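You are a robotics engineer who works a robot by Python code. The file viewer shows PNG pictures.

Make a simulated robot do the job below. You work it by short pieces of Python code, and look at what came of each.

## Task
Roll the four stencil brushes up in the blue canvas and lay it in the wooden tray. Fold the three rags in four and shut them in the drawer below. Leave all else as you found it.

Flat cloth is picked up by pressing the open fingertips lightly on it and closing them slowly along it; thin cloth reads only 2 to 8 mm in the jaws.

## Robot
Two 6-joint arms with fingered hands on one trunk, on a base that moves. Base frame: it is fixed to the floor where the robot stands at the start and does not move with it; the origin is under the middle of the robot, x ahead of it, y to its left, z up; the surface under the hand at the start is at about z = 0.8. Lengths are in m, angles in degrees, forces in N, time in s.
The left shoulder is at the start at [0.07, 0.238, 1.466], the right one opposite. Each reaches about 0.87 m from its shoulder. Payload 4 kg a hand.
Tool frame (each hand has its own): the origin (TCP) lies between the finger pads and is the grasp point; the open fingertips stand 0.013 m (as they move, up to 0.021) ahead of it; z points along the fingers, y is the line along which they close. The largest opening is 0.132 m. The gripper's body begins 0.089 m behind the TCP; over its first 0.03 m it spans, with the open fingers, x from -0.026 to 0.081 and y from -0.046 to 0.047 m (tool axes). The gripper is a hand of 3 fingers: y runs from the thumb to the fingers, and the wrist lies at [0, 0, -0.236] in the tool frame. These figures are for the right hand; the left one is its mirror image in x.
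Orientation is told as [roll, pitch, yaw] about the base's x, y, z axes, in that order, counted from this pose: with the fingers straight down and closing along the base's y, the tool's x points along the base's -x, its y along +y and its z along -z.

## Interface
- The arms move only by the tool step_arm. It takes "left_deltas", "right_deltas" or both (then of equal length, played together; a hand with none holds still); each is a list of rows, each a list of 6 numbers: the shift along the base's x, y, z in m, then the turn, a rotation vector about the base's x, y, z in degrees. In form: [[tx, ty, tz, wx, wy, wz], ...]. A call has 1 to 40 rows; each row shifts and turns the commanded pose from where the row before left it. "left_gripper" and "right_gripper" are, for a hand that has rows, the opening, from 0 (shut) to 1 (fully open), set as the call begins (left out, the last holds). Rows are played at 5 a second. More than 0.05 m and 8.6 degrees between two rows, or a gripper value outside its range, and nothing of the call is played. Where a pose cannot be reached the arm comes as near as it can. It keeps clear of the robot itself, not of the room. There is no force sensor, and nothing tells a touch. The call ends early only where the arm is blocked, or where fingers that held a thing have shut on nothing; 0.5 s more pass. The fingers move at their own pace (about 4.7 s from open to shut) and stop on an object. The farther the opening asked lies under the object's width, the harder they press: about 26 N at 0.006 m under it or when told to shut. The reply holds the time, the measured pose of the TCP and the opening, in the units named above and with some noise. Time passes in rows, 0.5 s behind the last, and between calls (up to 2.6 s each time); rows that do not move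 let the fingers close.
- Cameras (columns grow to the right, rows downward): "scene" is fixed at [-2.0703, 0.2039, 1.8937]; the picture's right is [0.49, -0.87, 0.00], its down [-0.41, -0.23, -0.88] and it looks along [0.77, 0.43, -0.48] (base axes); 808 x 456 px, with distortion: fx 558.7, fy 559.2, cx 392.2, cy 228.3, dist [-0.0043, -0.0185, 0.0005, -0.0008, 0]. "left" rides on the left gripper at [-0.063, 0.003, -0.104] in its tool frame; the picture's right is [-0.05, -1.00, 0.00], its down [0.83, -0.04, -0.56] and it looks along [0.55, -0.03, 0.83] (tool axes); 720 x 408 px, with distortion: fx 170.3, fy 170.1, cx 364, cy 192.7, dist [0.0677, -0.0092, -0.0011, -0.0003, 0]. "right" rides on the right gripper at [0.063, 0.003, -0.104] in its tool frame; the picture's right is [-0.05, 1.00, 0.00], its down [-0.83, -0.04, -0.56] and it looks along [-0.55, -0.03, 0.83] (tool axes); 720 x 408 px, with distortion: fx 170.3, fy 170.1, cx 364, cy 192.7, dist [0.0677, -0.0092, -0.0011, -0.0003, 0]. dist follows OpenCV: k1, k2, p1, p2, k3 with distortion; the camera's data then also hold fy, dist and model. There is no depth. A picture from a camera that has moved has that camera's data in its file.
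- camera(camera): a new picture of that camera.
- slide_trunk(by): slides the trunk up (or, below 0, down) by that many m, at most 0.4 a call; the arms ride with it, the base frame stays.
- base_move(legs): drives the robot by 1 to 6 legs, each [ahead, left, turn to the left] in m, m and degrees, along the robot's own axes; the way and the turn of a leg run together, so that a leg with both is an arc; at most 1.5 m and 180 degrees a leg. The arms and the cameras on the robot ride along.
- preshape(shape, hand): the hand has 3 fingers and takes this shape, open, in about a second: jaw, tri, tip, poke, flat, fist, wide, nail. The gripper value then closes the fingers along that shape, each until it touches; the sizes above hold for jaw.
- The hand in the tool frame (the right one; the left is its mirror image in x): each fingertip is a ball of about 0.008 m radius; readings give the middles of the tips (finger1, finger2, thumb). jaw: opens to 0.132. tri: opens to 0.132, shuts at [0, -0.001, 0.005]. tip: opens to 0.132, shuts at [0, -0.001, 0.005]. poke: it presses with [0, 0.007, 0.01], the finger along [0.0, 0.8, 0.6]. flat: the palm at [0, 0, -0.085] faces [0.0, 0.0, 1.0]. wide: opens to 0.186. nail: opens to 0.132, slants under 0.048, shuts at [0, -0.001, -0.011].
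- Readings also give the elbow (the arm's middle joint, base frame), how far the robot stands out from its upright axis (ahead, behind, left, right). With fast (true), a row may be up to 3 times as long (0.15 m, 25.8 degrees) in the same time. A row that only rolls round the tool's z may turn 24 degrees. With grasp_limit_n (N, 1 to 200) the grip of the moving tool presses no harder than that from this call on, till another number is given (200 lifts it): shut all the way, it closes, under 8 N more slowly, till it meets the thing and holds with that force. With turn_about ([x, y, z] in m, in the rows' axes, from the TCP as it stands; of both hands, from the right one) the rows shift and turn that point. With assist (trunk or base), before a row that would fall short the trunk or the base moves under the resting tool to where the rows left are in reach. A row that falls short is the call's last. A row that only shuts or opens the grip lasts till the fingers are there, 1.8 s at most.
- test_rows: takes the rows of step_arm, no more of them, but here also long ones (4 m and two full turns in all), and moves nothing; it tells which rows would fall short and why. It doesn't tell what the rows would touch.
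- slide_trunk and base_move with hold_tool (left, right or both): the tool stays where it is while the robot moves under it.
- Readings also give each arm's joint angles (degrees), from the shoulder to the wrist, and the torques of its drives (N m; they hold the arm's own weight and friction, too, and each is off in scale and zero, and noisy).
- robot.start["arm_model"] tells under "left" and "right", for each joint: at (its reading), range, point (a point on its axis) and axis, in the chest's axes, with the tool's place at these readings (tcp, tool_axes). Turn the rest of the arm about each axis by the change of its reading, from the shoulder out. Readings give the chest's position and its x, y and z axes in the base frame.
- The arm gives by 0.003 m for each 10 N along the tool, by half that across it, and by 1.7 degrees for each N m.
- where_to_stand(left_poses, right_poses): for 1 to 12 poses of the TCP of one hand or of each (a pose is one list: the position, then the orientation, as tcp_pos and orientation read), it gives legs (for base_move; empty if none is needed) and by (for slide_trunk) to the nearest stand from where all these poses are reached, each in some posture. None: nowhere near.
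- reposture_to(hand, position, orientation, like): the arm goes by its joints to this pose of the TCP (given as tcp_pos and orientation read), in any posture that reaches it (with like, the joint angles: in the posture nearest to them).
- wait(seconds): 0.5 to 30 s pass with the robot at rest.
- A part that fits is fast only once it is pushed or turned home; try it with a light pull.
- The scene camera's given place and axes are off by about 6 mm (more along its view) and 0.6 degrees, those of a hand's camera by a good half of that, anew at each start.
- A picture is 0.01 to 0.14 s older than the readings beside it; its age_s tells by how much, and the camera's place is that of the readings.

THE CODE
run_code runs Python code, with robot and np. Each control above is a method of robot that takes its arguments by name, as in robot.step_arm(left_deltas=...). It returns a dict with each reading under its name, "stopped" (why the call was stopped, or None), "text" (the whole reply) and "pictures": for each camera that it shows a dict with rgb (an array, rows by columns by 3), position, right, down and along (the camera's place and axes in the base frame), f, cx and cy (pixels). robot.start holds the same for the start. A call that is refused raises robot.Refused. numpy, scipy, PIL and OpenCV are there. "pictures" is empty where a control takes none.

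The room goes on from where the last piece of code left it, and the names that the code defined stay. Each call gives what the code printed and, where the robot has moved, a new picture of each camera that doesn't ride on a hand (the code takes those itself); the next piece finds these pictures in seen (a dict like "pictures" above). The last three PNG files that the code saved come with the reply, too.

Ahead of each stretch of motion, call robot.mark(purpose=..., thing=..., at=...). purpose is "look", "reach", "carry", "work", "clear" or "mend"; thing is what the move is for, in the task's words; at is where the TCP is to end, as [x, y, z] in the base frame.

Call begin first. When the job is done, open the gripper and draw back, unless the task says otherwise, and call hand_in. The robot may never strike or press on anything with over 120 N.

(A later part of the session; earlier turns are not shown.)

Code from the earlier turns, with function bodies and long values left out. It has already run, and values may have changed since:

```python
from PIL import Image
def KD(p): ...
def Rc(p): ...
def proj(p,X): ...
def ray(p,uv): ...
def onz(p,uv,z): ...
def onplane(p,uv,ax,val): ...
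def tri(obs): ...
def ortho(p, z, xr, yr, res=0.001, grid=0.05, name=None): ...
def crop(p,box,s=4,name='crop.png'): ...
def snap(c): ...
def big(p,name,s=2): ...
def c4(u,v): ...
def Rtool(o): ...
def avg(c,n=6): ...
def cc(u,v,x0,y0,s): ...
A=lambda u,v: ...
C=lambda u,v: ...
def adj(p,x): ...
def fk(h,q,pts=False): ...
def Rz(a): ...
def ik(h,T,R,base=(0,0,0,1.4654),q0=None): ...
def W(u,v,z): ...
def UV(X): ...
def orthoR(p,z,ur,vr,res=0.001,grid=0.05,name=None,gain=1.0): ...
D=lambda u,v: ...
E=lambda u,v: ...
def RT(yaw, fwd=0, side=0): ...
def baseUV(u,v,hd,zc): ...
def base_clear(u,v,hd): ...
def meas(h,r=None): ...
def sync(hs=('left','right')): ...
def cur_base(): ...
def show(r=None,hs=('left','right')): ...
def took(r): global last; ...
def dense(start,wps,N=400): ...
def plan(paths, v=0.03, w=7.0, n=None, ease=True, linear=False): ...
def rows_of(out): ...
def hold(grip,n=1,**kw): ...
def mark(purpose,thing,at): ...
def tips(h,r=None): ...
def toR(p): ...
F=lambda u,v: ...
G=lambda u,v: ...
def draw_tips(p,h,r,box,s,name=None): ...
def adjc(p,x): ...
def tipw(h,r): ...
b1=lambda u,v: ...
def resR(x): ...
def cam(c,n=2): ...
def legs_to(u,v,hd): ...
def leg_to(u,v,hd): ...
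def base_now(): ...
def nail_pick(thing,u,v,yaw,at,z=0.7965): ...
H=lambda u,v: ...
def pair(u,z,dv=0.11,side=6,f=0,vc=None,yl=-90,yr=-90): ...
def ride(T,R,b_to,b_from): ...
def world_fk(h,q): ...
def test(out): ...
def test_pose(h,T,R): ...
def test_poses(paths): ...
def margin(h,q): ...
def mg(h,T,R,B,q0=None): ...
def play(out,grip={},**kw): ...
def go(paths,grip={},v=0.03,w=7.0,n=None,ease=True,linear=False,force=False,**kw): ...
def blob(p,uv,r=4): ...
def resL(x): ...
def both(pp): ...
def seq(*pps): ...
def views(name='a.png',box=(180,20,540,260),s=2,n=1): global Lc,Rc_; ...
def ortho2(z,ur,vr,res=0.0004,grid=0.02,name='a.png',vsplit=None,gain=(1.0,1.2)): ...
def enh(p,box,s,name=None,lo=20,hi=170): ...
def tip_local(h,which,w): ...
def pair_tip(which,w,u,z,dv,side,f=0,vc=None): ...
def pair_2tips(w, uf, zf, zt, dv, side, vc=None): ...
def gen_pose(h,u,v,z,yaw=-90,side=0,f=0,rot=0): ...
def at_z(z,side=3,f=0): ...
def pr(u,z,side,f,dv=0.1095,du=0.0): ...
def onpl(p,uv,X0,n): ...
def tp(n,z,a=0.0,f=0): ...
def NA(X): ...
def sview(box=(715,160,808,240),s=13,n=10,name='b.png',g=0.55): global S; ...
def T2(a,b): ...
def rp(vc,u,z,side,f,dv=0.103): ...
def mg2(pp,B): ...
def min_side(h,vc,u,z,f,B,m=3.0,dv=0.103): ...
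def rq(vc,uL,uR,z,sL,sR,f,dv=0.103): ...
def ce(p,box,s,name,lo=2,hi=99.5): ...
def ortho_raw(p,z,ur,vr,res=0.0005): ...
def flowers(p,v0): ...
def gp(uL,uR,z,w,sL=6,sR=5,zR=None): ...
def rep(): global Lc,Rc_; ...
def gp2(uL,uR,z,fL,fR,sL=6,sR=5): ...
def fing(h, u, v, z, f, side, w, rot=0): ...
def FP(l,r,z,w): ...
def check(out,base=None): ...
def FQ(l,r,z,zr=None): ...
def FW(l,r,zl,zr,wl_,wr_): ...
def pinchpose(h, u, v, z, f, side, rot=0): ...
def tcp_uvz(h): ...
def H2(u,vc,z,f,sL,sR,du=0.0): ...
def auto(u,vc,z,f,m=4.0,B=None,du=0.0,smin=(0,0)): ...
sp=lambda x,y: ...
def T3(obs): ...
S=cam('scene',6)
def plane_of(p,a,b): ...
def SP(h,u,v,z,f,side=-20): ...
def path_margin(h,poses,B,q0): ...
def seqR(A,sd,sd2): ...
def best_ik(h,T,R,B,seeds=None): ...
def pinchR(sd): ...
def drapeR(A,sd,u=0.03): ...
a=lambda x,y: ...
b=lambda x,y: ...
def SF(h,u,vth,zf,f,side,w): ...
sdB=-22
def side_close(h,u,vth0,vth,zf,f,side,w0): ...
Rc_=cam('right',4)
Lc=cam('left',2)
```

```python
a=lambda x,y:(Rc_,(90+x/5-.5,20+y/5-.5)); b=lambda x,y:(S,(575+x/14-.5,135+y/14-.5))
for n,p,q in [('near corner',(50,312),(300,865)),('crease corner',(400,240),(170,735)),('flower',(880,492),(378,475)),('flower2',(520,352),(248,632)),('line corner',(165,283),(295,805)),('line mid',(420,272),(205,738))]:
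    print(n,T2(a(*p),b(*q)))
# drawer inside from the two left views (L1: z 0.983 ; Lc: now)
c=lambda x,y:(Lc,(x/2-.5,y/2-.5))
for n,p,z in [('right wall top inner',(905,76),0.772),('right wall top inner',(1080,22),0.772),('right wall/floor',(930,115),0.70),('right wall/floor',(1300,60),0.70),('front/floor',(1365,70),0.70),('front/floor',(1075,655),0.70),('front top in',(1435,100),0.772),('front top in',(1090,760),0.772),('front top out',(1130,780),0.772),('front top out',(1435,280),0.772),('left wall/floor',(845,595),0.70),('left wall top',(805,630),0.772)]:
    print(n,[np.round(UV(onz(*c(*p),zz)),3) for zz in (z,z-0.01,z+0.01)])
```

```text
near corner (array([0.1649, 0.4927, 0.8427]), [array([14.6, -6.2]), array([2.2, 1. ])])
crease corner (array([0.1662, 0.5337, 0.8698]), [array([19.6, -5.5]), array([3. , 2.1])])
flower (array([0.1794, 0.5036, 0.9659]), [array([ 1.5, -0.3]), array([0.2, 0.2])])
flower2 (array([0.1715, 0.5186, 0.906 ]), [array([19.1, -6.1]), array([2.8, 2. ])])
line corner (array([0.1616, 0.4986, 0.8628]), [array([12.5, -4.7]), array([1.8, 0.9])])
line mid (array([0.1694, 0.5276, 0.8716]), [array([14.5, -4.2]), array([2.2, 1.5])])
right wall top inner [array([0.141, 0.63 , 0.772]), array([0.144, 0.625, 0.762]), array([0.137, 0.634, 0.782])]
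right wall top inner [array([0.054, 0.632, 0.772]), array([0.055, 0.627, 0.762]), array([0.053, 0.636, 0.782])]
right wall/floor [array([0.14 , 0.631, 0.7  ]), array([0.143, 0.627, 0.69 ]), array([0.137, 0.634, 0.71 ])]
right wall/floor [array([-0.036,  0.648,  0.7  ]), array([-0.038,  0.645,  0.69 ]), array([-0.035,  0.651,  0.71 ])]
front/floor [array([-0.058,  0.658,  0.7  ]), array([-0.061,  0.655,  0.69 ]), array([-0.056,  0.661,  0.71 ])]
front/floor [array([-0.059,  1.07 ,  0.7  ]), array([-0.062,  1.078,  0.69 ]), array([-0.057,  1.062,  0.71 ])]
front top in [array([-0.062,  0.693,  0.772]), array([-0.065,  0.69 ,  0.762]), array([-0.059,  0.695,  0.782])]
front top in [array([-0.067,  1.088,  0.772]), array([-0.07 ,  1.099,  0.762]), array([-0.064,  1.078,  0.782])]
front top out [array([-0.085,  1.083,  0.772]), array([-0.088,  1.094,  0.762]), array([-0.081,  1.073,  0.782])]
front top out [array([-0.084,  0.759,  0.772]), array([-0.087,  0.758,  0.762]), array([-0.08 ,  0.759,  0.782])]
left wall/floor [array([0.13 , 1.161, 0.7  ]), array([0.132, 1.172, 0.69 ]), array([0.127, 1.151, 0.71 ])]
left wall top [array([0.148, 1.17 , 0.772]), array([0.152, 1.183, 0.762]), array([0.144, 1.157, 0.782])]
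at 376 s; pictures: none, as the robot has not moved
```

```python
L2=Lc
Rc_=cam('right',2); ce(Rc_,(90,20,400,240),5,'a.png'); sview((575,135,635,205),14,6,'b.png',g=0.8)
```

```text
at 380 s; pictures: a.png, b.png
```

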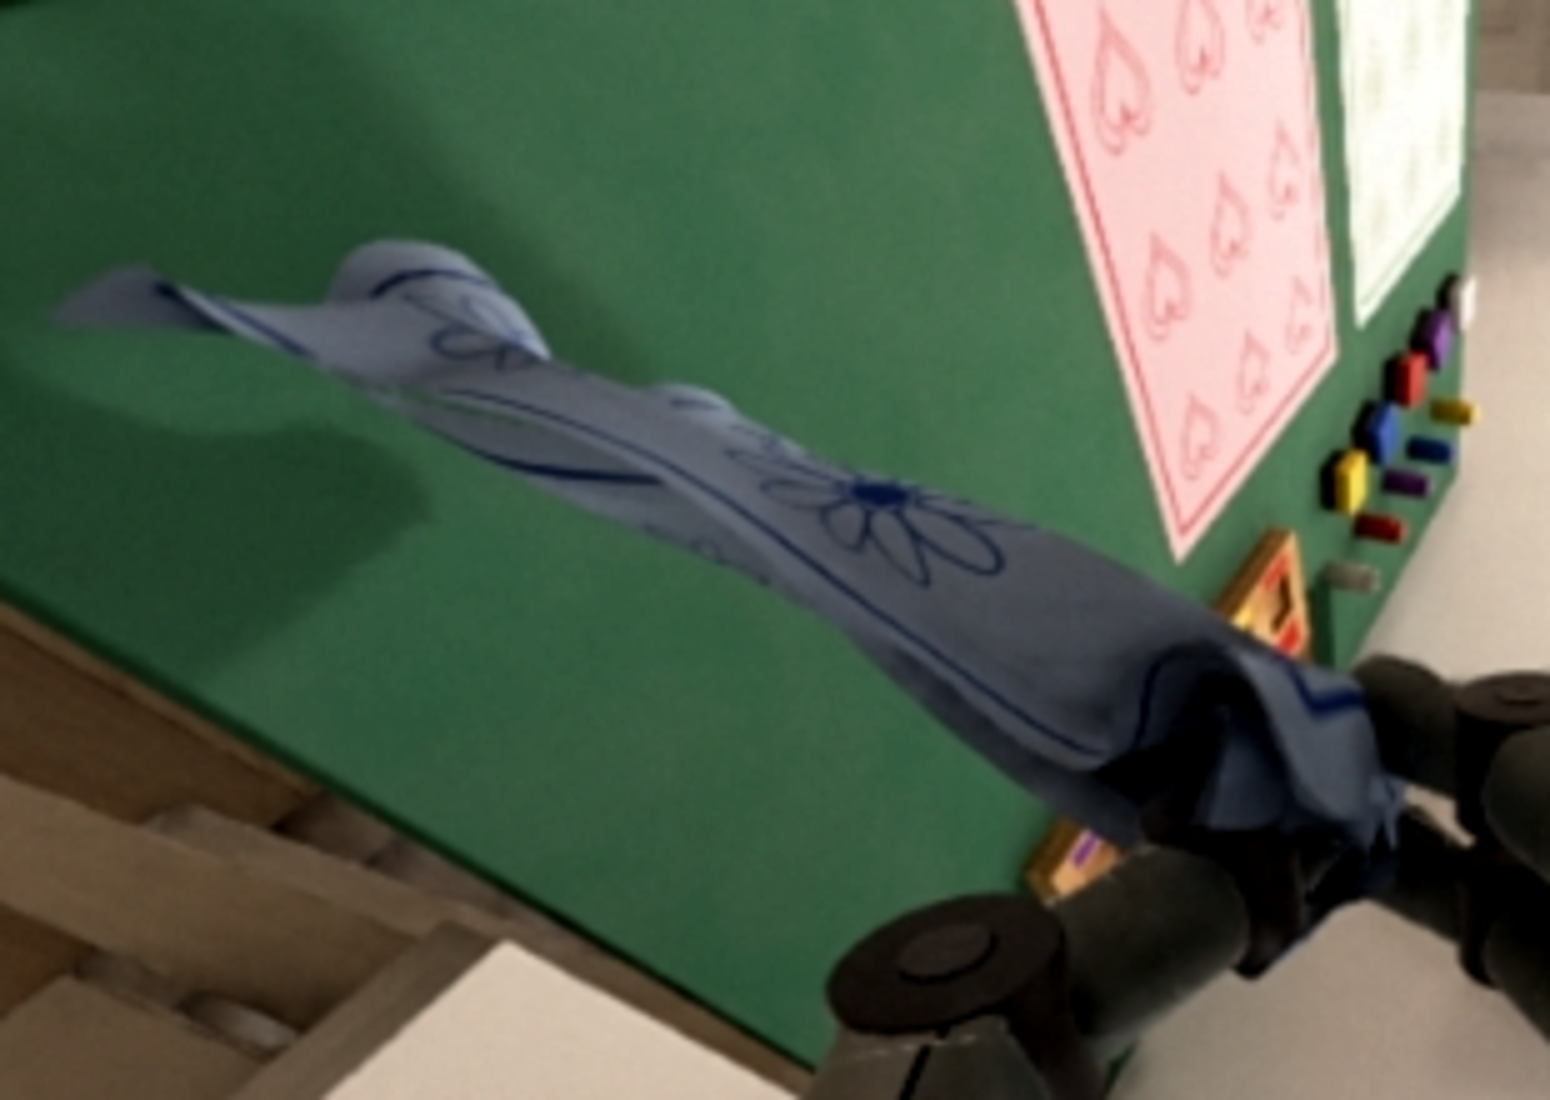

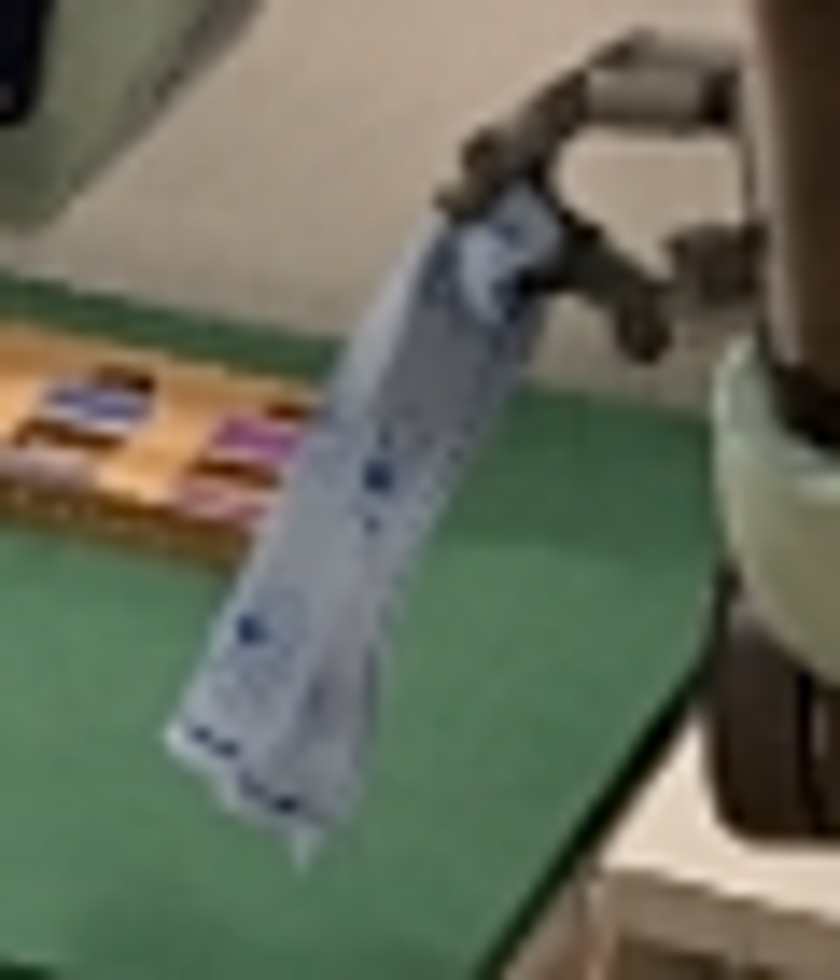

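```python
from PIL import ImageDraw
im=Image.open('b.png').convert('RGB'); d=ImageDraw.Draw(im)
cols=['red','yellow','lime','cyan','magenta','orange','white']
for col,p in zip(cols,[(50,318),(165,290),(400,240),(420,272),(520,352),(680,385),(880,492)]):
    pp,uv=a(*p); pts=[]
    for z in np.arange(0.80,1.0,0.02):
        X=onz(pp,uv,z); q=proj(S,X); xy=((q[0]+.5-575)*14,(q[1]+.5-135)*14); pts.append(xy); d.text(xy,'%.2f'%z,fill=col)
    d.line(pts,fill=col)
    print(col,[np.round(UV(onz(pp,uv,z))[:2],3) for z in (0.82,0.84,0.86,0.88)])
im.save('c.png'); print(UV(Rc_['position']))
```

```text
red [array([0.171, 0.488]), array([0.166, 0.483]), array([0.161, 0.477]), array([0.156, 0.472])]
yellow [array([0.173, 0.503]), array([0.168, 0.497]), array([0.163, 0.49 ]), array([0.158, 0.484])]
lime [array([0.179, 0.54 ]), array([0.173, 0.531]), array([0.167, 0.522]), array([0.162, 0.512])]
cyan [array([0.184, 0.539]), array([0.178, 0.53 ]), array([0.172, 0.521]), array([0.166, 0.512])]
magenta [array([0.201, 0.544]), array([0.194, 0.535]), array([0.186, 0.525]), array([0.179, 0.515])]
orange [array([0.221, 0.571]), array([0.212, 0.56 ]), array([0.203, 0.548]), array([0.194, 0.536])]
white [array([0.272, 0.608]), array([0.259, 0.594]), array([0.246, 0.579]), array([0.234, 0.565])]
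[0.1049 0.4183 1.0818]
at 380 s; pictures: c.png
```

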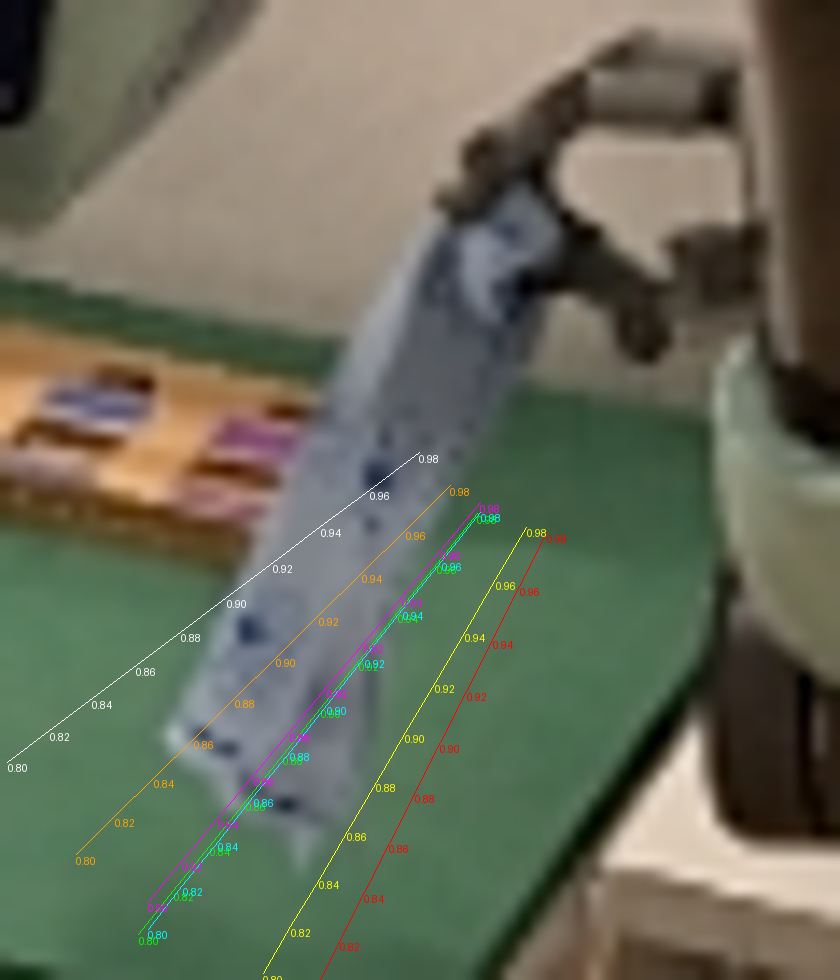

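```python
mark('carry','blue rag',W(0.072,0.69,0.93))
leg=leg_to(-0.372,0.92,0); print(leg, base_clear(-0.372,0.92,0))
took(robot.base_move(legs=[leg])); sync(); show(); print(base_now())
views('a.png',(0,0,720,408),1,1)
```

```text
[-0.005148648477376683, 0.3334269708446015, 0.40000000000000036] 0.3898663082923749
t 382.8 stopped None base [-0.302, 0.9523, -4.5] chest z 1.41
left uvz [0.096  1.1391 0.9929] err mm [0. 0. 0.] rot err [0. 0. 0.] w 0.026 q [-18.0, 14.2, 0.0, 124.7, 25.4, -62.7, 1.2] tq [2.8, 3.38, 0.34, 6.25, 0.33, 0.57, 0.12]
right uvz [0.1964 0.8249 1.0498] err mm [0. 0. 0.] rot err [0. 0. 0.] w 0.0 q [11.4, 10.5, 0.0, 88.7, 75.1, -72.3, -80.4] tq [10.73, 2.35, -0.12, 7.0, 0.73, 0.26, 0.09]
[-0.3726  0.927  -0.2   ]
at 383 s; pictures: scene, a.png
```

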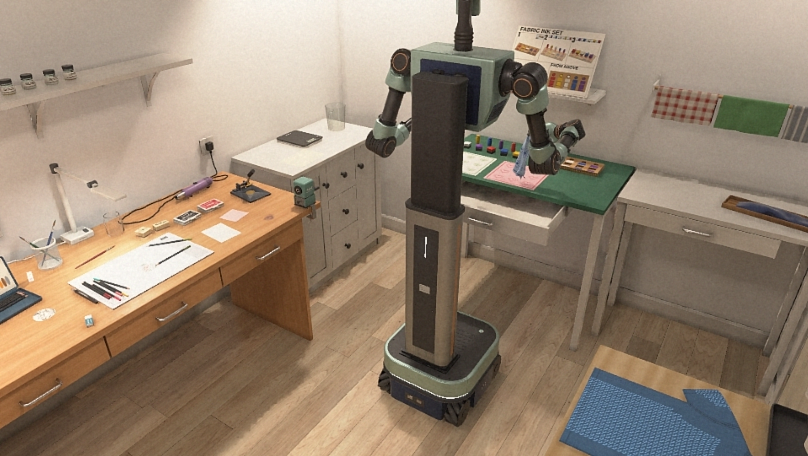

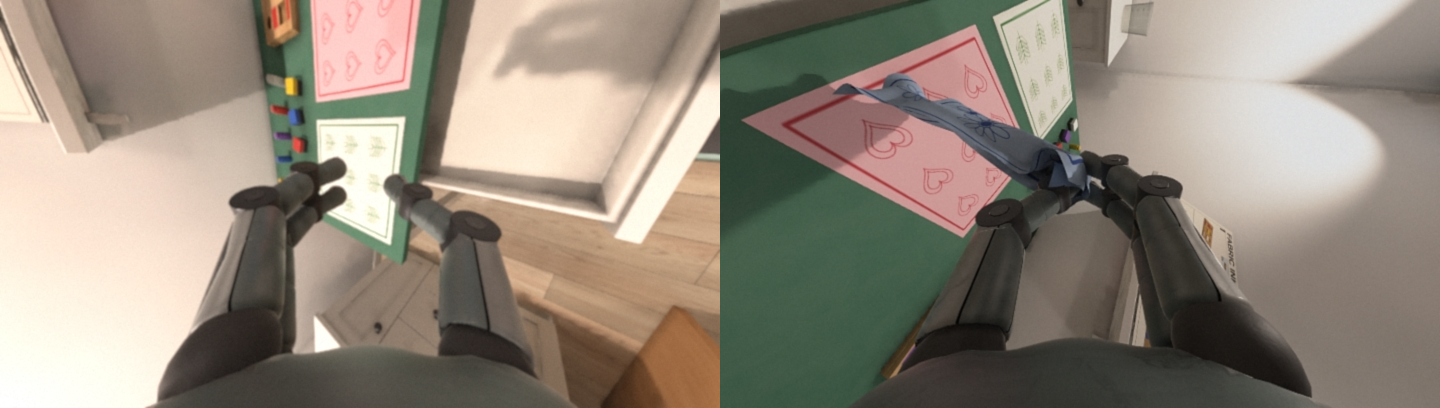

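```python
ce(Lc,(400,100,720,280),5,'a.png'); ce(L2,(380,260,620,408),6,'b.png')
print(UV(onz(Rc_,(742-720,119),0.8)),UV(onz(Lc,(316,103),0.8)),UV(onz(Lc,(409,89),0.8)))
```

```text
[0.1744 0.7801 0.8   ] [0.4322 1.0319 0.8   ] [0.1779 1.0305 0.8   ]
at 383 s; pictures: a.png, b.png
```

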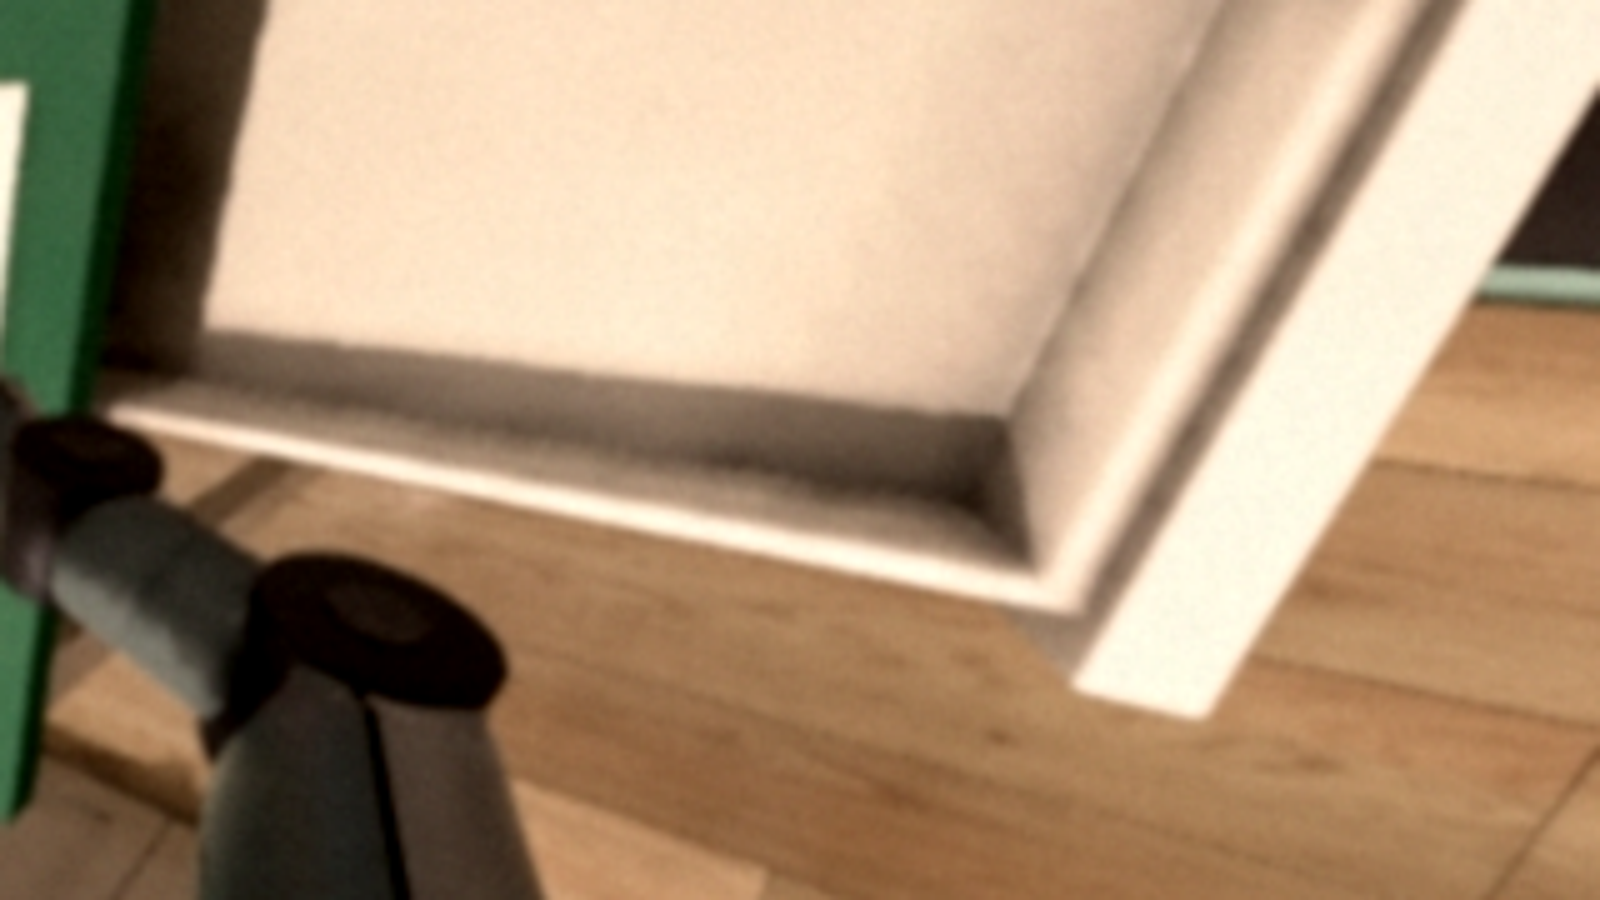

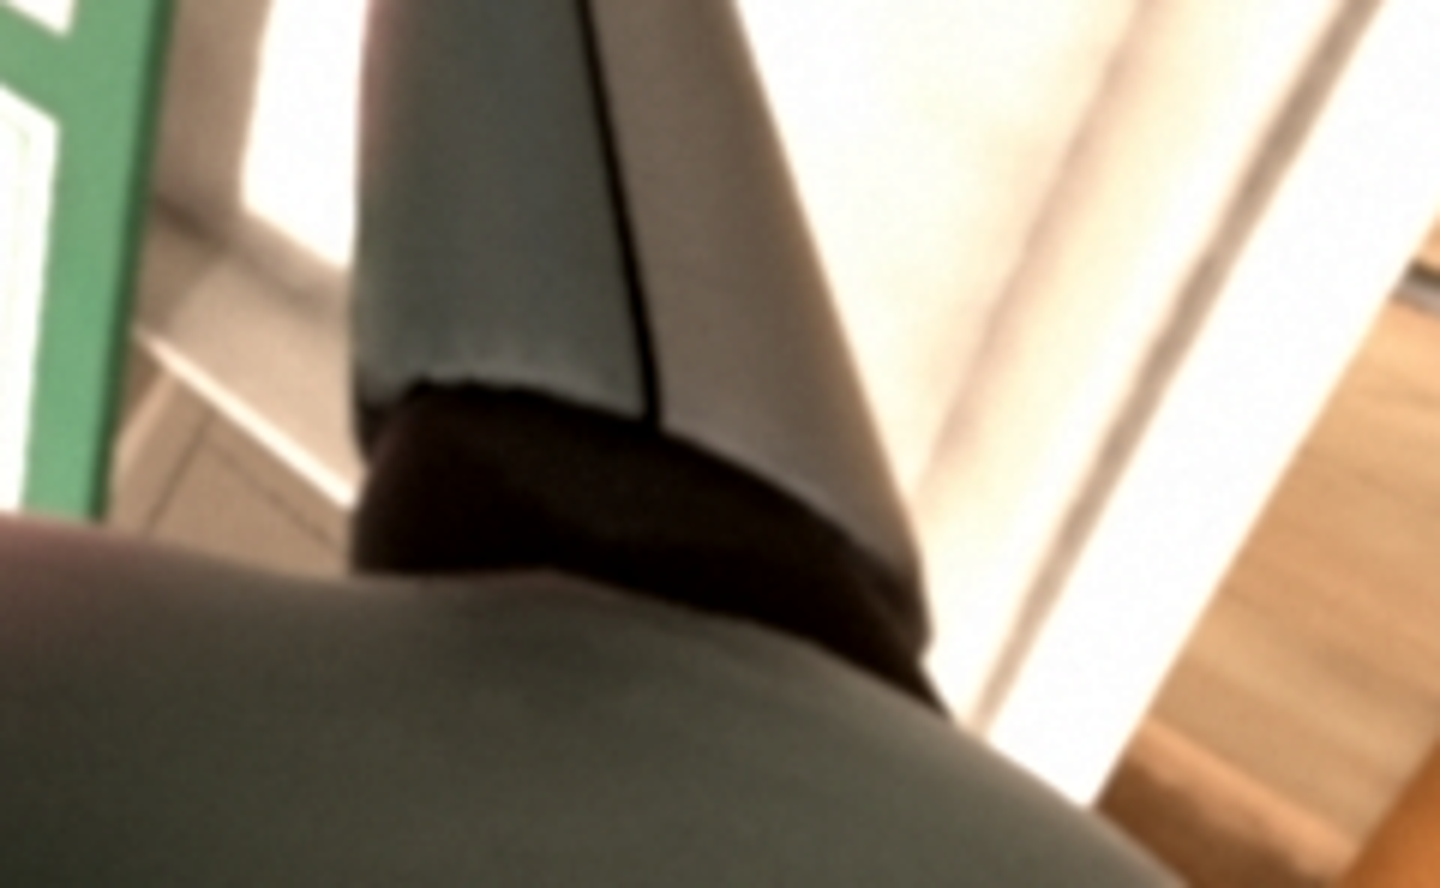

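```python
a=lambda x,y:(400+x/5-.5,100+y/5-.5); b=lambda x,y:(380+x/6-.5,260+y/6-.5)
def line2(p1,a1,b1,p2,a2,b2,axis,vals):
    n1,c1=plane_of(p1,a1,b1); n2,c2=plane_of(p2,a2,b2); e=np.eye(3)[axis]
    return [np.round(np.linalg.solve(np.array([n1,n2,e]),[n1@c1,n2@c2,v]),4) for v in vals]
print('left wall/floor',line2(Lc,a(130,365),a(960,500),L2,b(160,205),b(345,325),0,(0.1,0.14)))
print('left wall top inner',line2(Lc,a(110,402),a(1035,575),L2,b(140,335),b(355,490),0,(0.1,0.14)))
for n,p,z in [('floor corner',a(965,500),0.705),('rim inner corner',a(1038,572),0.76),('rim outer corner',a(1080,610),0.76),('front in',a(1072,685),0.772),('front out',a(1208,718),0.772),('frontwall floor?',a(1010,420),0.72),('frontwall floor?',a(1220,10),0.72)]:
    print(n,[np.round(UV(onz(Lc,p,zz)),3) for zz in (z-0.01,z,z+0.01)])
```

```text
left wall/floor [array([0.1   , 1.1727, 0.7076]), array([0.14  , 1.172 , 0.7099])]
left wall top inner [array([0.1   , 1.1774, 0.7638]), array([0.14  , 1.1768, 0.7668])]
floor corner [array([-0.06 ,  1.176,  0.695]), array([-0.058,  1.174,  0.705]), array([-0.056,  1.172,  0.715])]
rim inner corner [array([-0.063,  1.179,  0.75 ]), array([-0.06 ,  1.177,  0.76 ]), array([-0.057,  1.175,  0.77 ])]
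rim outer corner [array([-0.07 ,  1.186,  0.75 ]), array([-0.067,  1.184,  0.76 ]), array([-0.064,  1.181,  0.77 ])]
front in [array([-0.07 ,  1.2  ,  0.762]), array([-0.068,  1.197,  0.772]), array([-0.065,  1.194,  0.782])]
front out [array([-0.087,  1.2  ,  0.762]), array([-0.083,  1.197,  0.772]), array([-0.08 ,  1.194,  0.782])]
frontwall floor? [array([-0.058,  1.151,  0.71 ]), array([-0.056,  1.15 ,  0.72 ]), array([-0.054,  1.149,  0.73 ])]
frontwall floor? [array([-0.057,  1.059,  0.71 ]), array([-0.055,  1.06 ,  0.72 ]), array([-0.053,  1.061,  0.73 ])]
at 383 s; pictures: none, as the robot has not moved
```

```python
ZF=0.707
Rp=[SP('right',0.14,0.795,1.035,52,sdB),SP('right',0.09,0.745,1.005,28,sdB),SP('right',0.08,0.70,0.95,8,sdB)]
Lp=[gen_pose('left',0.09,1.12,0.975,side=23,f=40),gen_pose('left',0.085,1.09,0.945,side=33,f=36),gen_pose('left',0.08,1.06,0.92,side=42,f=32)]
go({'left':Lp,'right':Rp},v=0.022,w=5.5)
views('a.png',(130,0,560,300),2,1)
sview((480,130,620,240),8,4,'b.png',g=0.8)
```

```text
check left rows 13 min margin 20.3 at 0 worst err 0.0001 q end [-11.  11.   0. 101.  57. -65. -21.]
check right rows 13 min margin 16.9 at 12 worst err 0.0001 q end [ -8.   5.   0. 117.  12. -87. -85.]
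t 388.7 stopped None base [-0.302, 0.9523, -4.5] chest z 1.4101
left uvz [0.0796 1.059  0.9198] err mm [-0.4 -1.  -0.2] rot err [ 0.1 -0.3  0.1] w 0.026 q [-11.2, 11.0, 0.0, 101.9, 56.6, -65.1, -20.6] tq [4.43, 2.18, 0.34, 5.67, 0.58, 0.25, 0.09]
right uvz [0.0795 0.6986 0.95  ] err mm [-0.5 -1.4  0. ] rot err [-0.1  0.1  0.3] w 0.0 q [-8.1, 5.4, 0.0, 117.8, 12.2, -87.2, -85.2] tq [5.98, 1.01, -0.04, 7.08, 0.02, 0.23, 0.03]
at 390 s; pictures: scene, a.png, b.png
```

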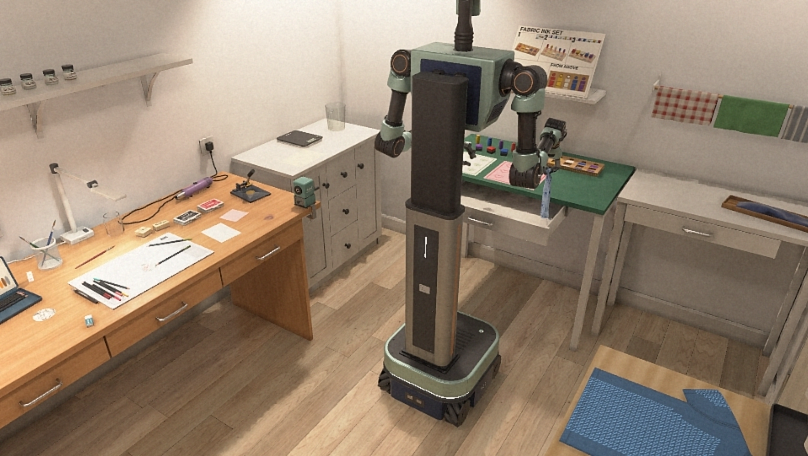

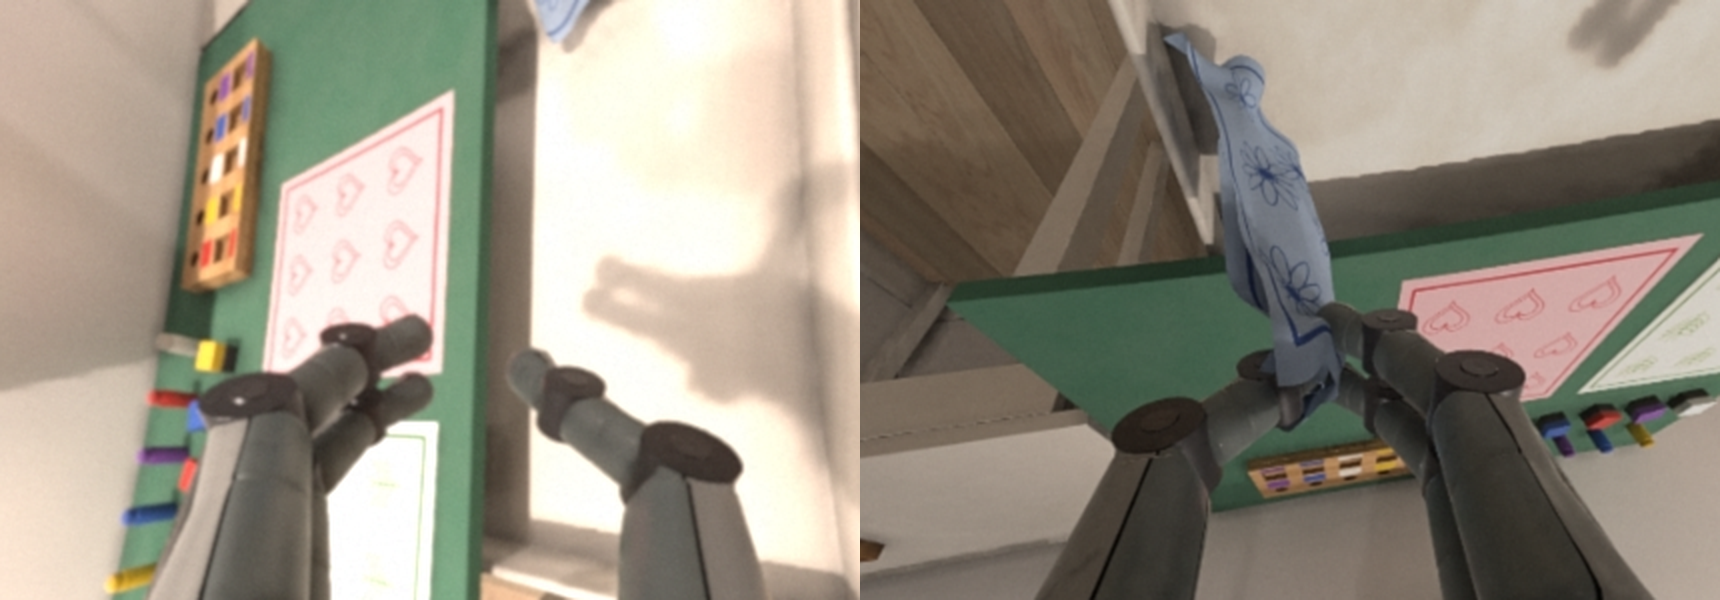

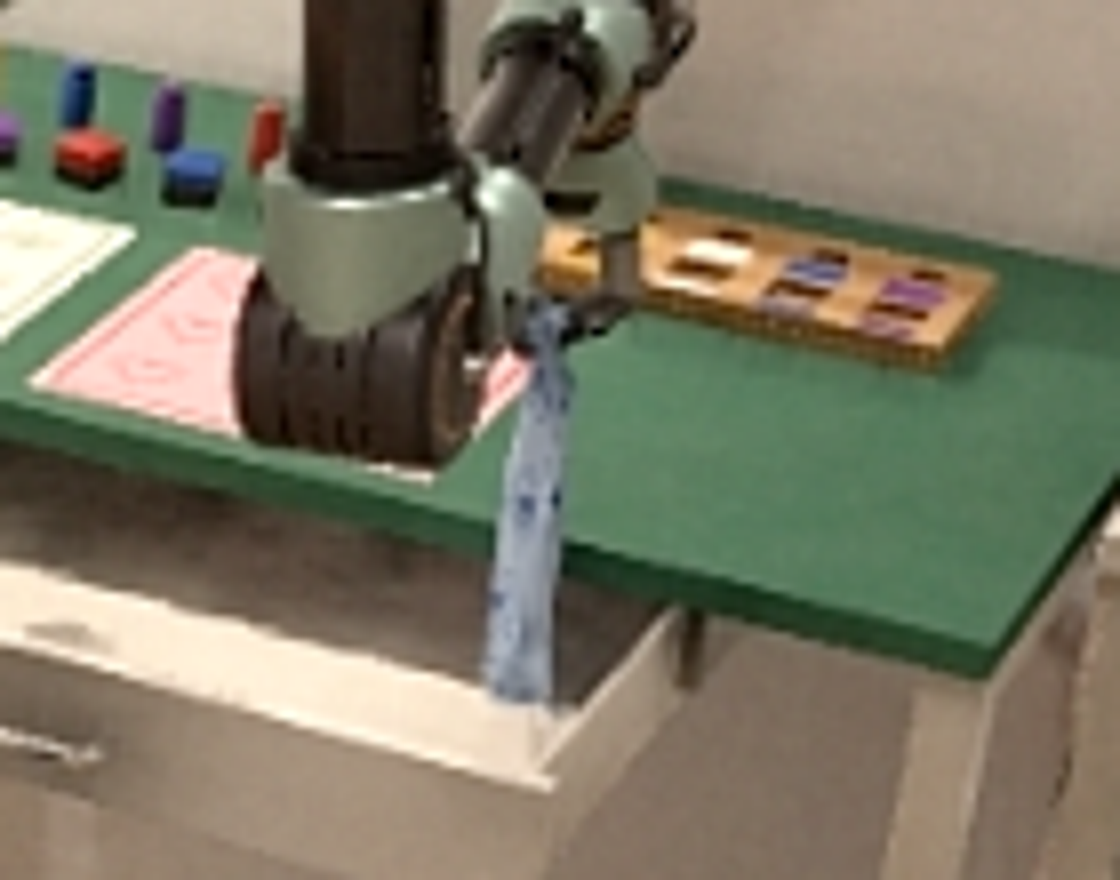

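```python
ce(Rc_,(260,0,400,140),8,'a.png'); ce(Lc,(380,0,450,40),14,'b.png')
print(UV(Rc_['position']),UV(Lc['position']))
for p in [(282.5,19),(322,28)]: print([np.round(UV(onz(Rc_,p,z)),3) for z in (0.72,0.73,0.74,0.75)])
for p in [(407,21),(425,0)]: print([np.round(UV(onz(Lc,p,z)),3) for z in (0.72,0.73,0.74,0.75)])
```

```text
[-0.0156  0.6916  1.0236] [0.0193 1.0797 1.0217]
[array([0.042, 0.638, 0.72 ]), array([0.04, 0.64, 0.73]), array([0.038, 0.642, 0.74 ]), array([0.036, 0.643, 0.75 ])]
[array([0.052, 0.682, 0.72 ]), array([0.049, 0.682, 0.73 ]), array([0.047, 0.683, 0.74 ]), array([0.045, 0.683, 0.75 ])]
[array([0.115, 0.685, 0.72 ]), array([0.112, 0.698, 0.73 ]), array([0.108, 0.711, 0.74 ]), array([0.105, 0.724, 0.75 ])]
[array([0.081, 0.663, 0.72 ]), array([0.079, 0.677, 0.73 ]), array([0.077, 0.691, 0.74 ]), array([0.075, 0.705, 0.75 ])]
at 390 s; pictures: a.png, b.png
```

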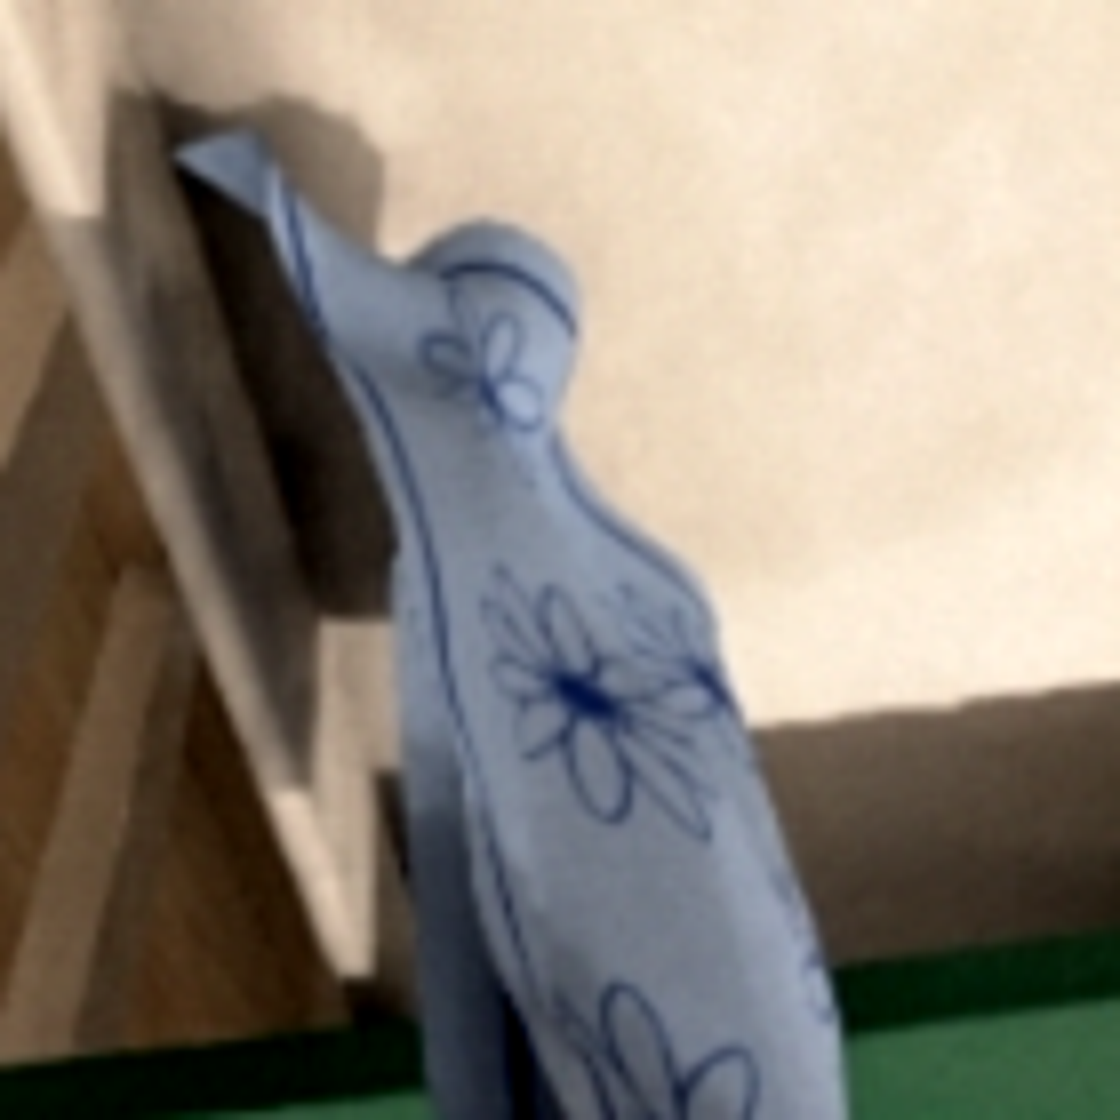

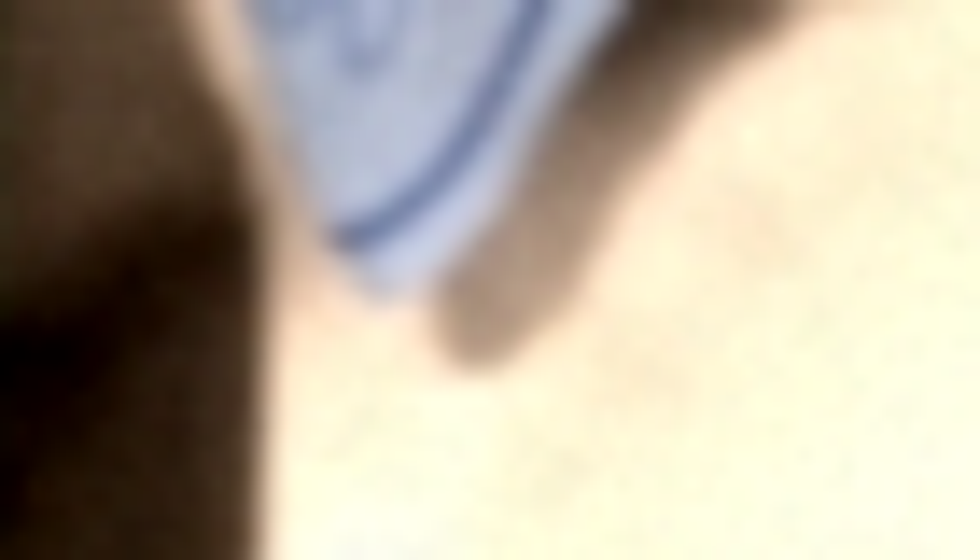

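```python
mark('work','blue rag',W(0.08,0.715,0.737))
def DR(h,u,pts,sd): return [SP(h,u,v,ZF+hh,f,sd) for v,hh,f in pts]
go({'right':DR('right',0.08,[(0.713,0.222,7),(0.755,0.203,9),(0.80,0.16,19),(0.835,0.122,29),(0.84,0.104,31)],sdB)},v=0.014,w=4)
views('a.png',(130,0,560,300),2,1)
sview((490,160,580,240),12,4,'b.png',g=0.8)
```

```text
check right rows 17 min margin 3.3 at 7 worst err 0.0000 q end [ -7.  -6.   0.  86.  28. -58. -97.]
t 393.7 stopped None base [-0.302, 0.9523, -4.5] chest z 1.4101
right uvz [0.0798 0.8386 0.8109] err mm [-0.2 -1.4 -0.1] rot err [ 0.2 -0.1 -0.1] w 0.0 q [-7.6, -5.9, 0.0, 86.2, 28.3, -58.1, -96.8] tq [6.26, -1.15, -0.2, 6.62, 0.42, 0.2, 0.04]
at 395 s; pictures: scene, a.png, b.png
```

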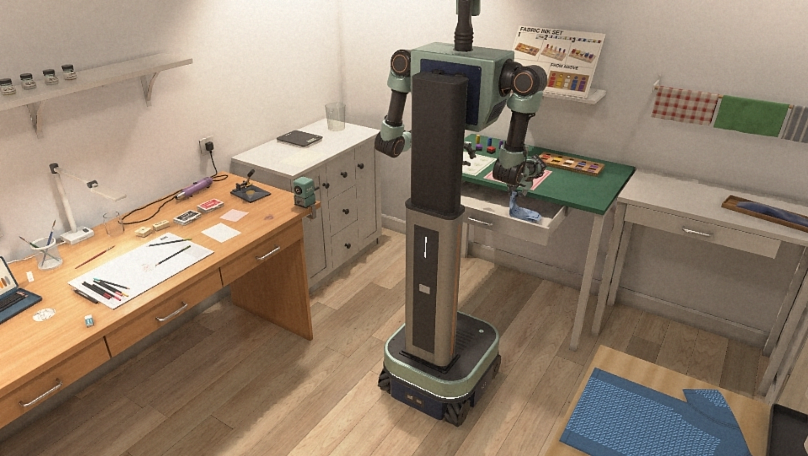

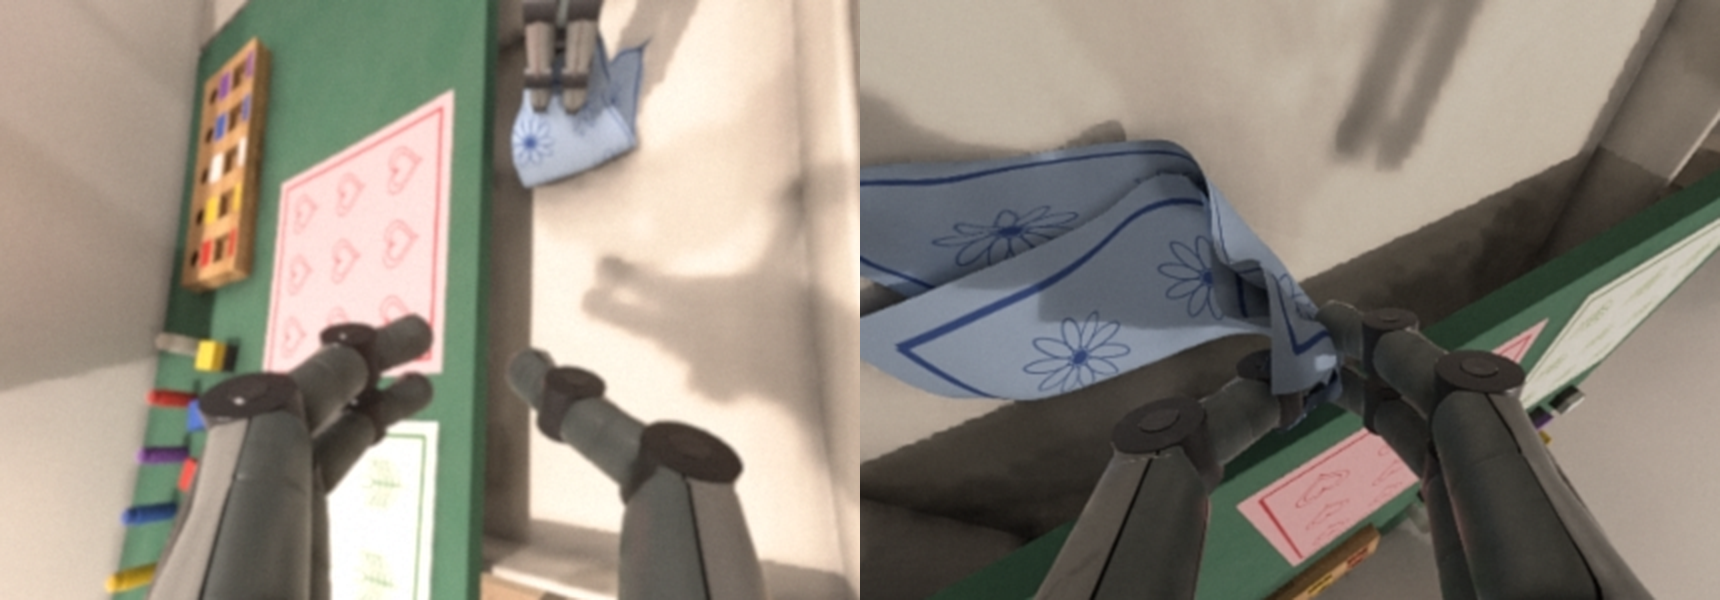

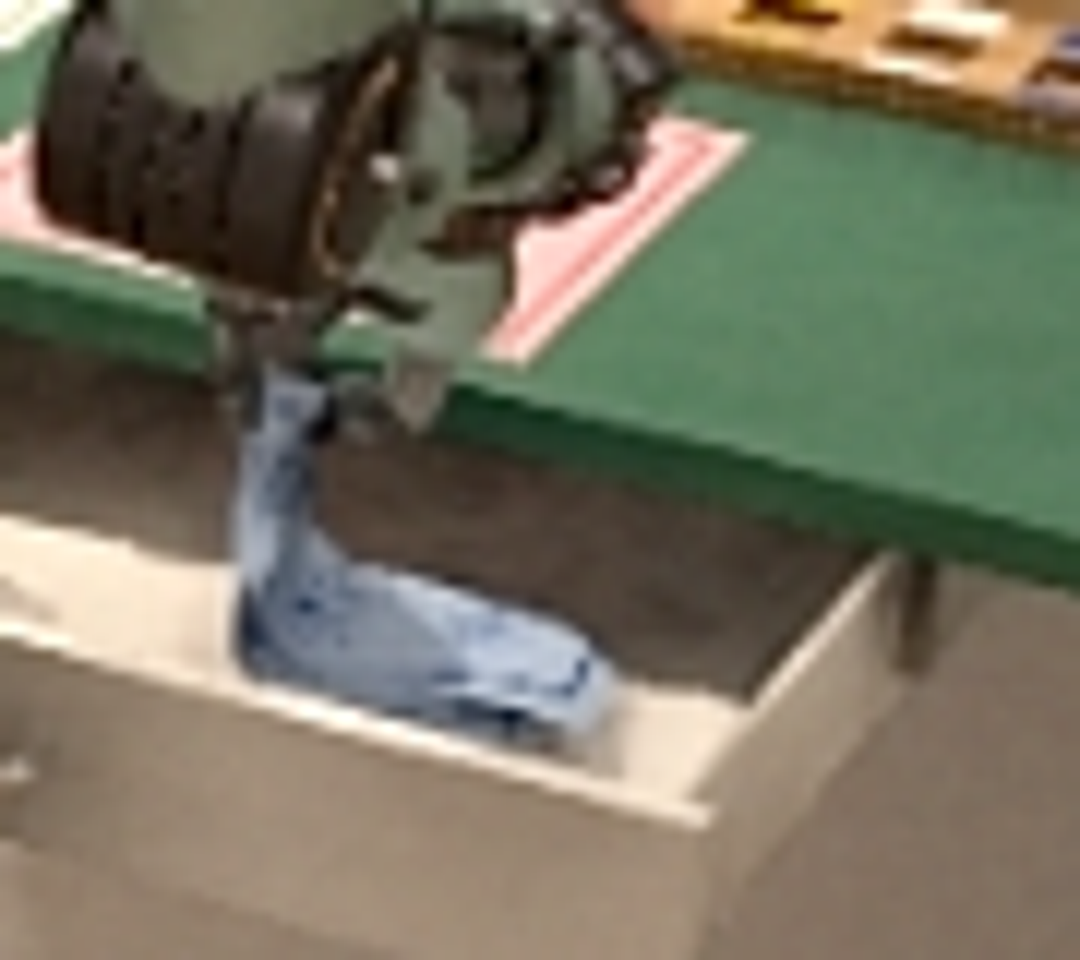

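```python
ortho2(0.715,(-0.06,0.18),(0.62,0.92),0.0004,0.02,'a.png',gain=(0.9,1.3))
ce(Rc_,(0,0,420,260),4,'b.png'); ce(Lc,(360,0,480,110),9,'c.png')
print(UV(Rc_['position']))
```

```text
[-0.0156  0.8037  0.876 ]
at 395 s; pictures: a.png, b.png, c.png
```

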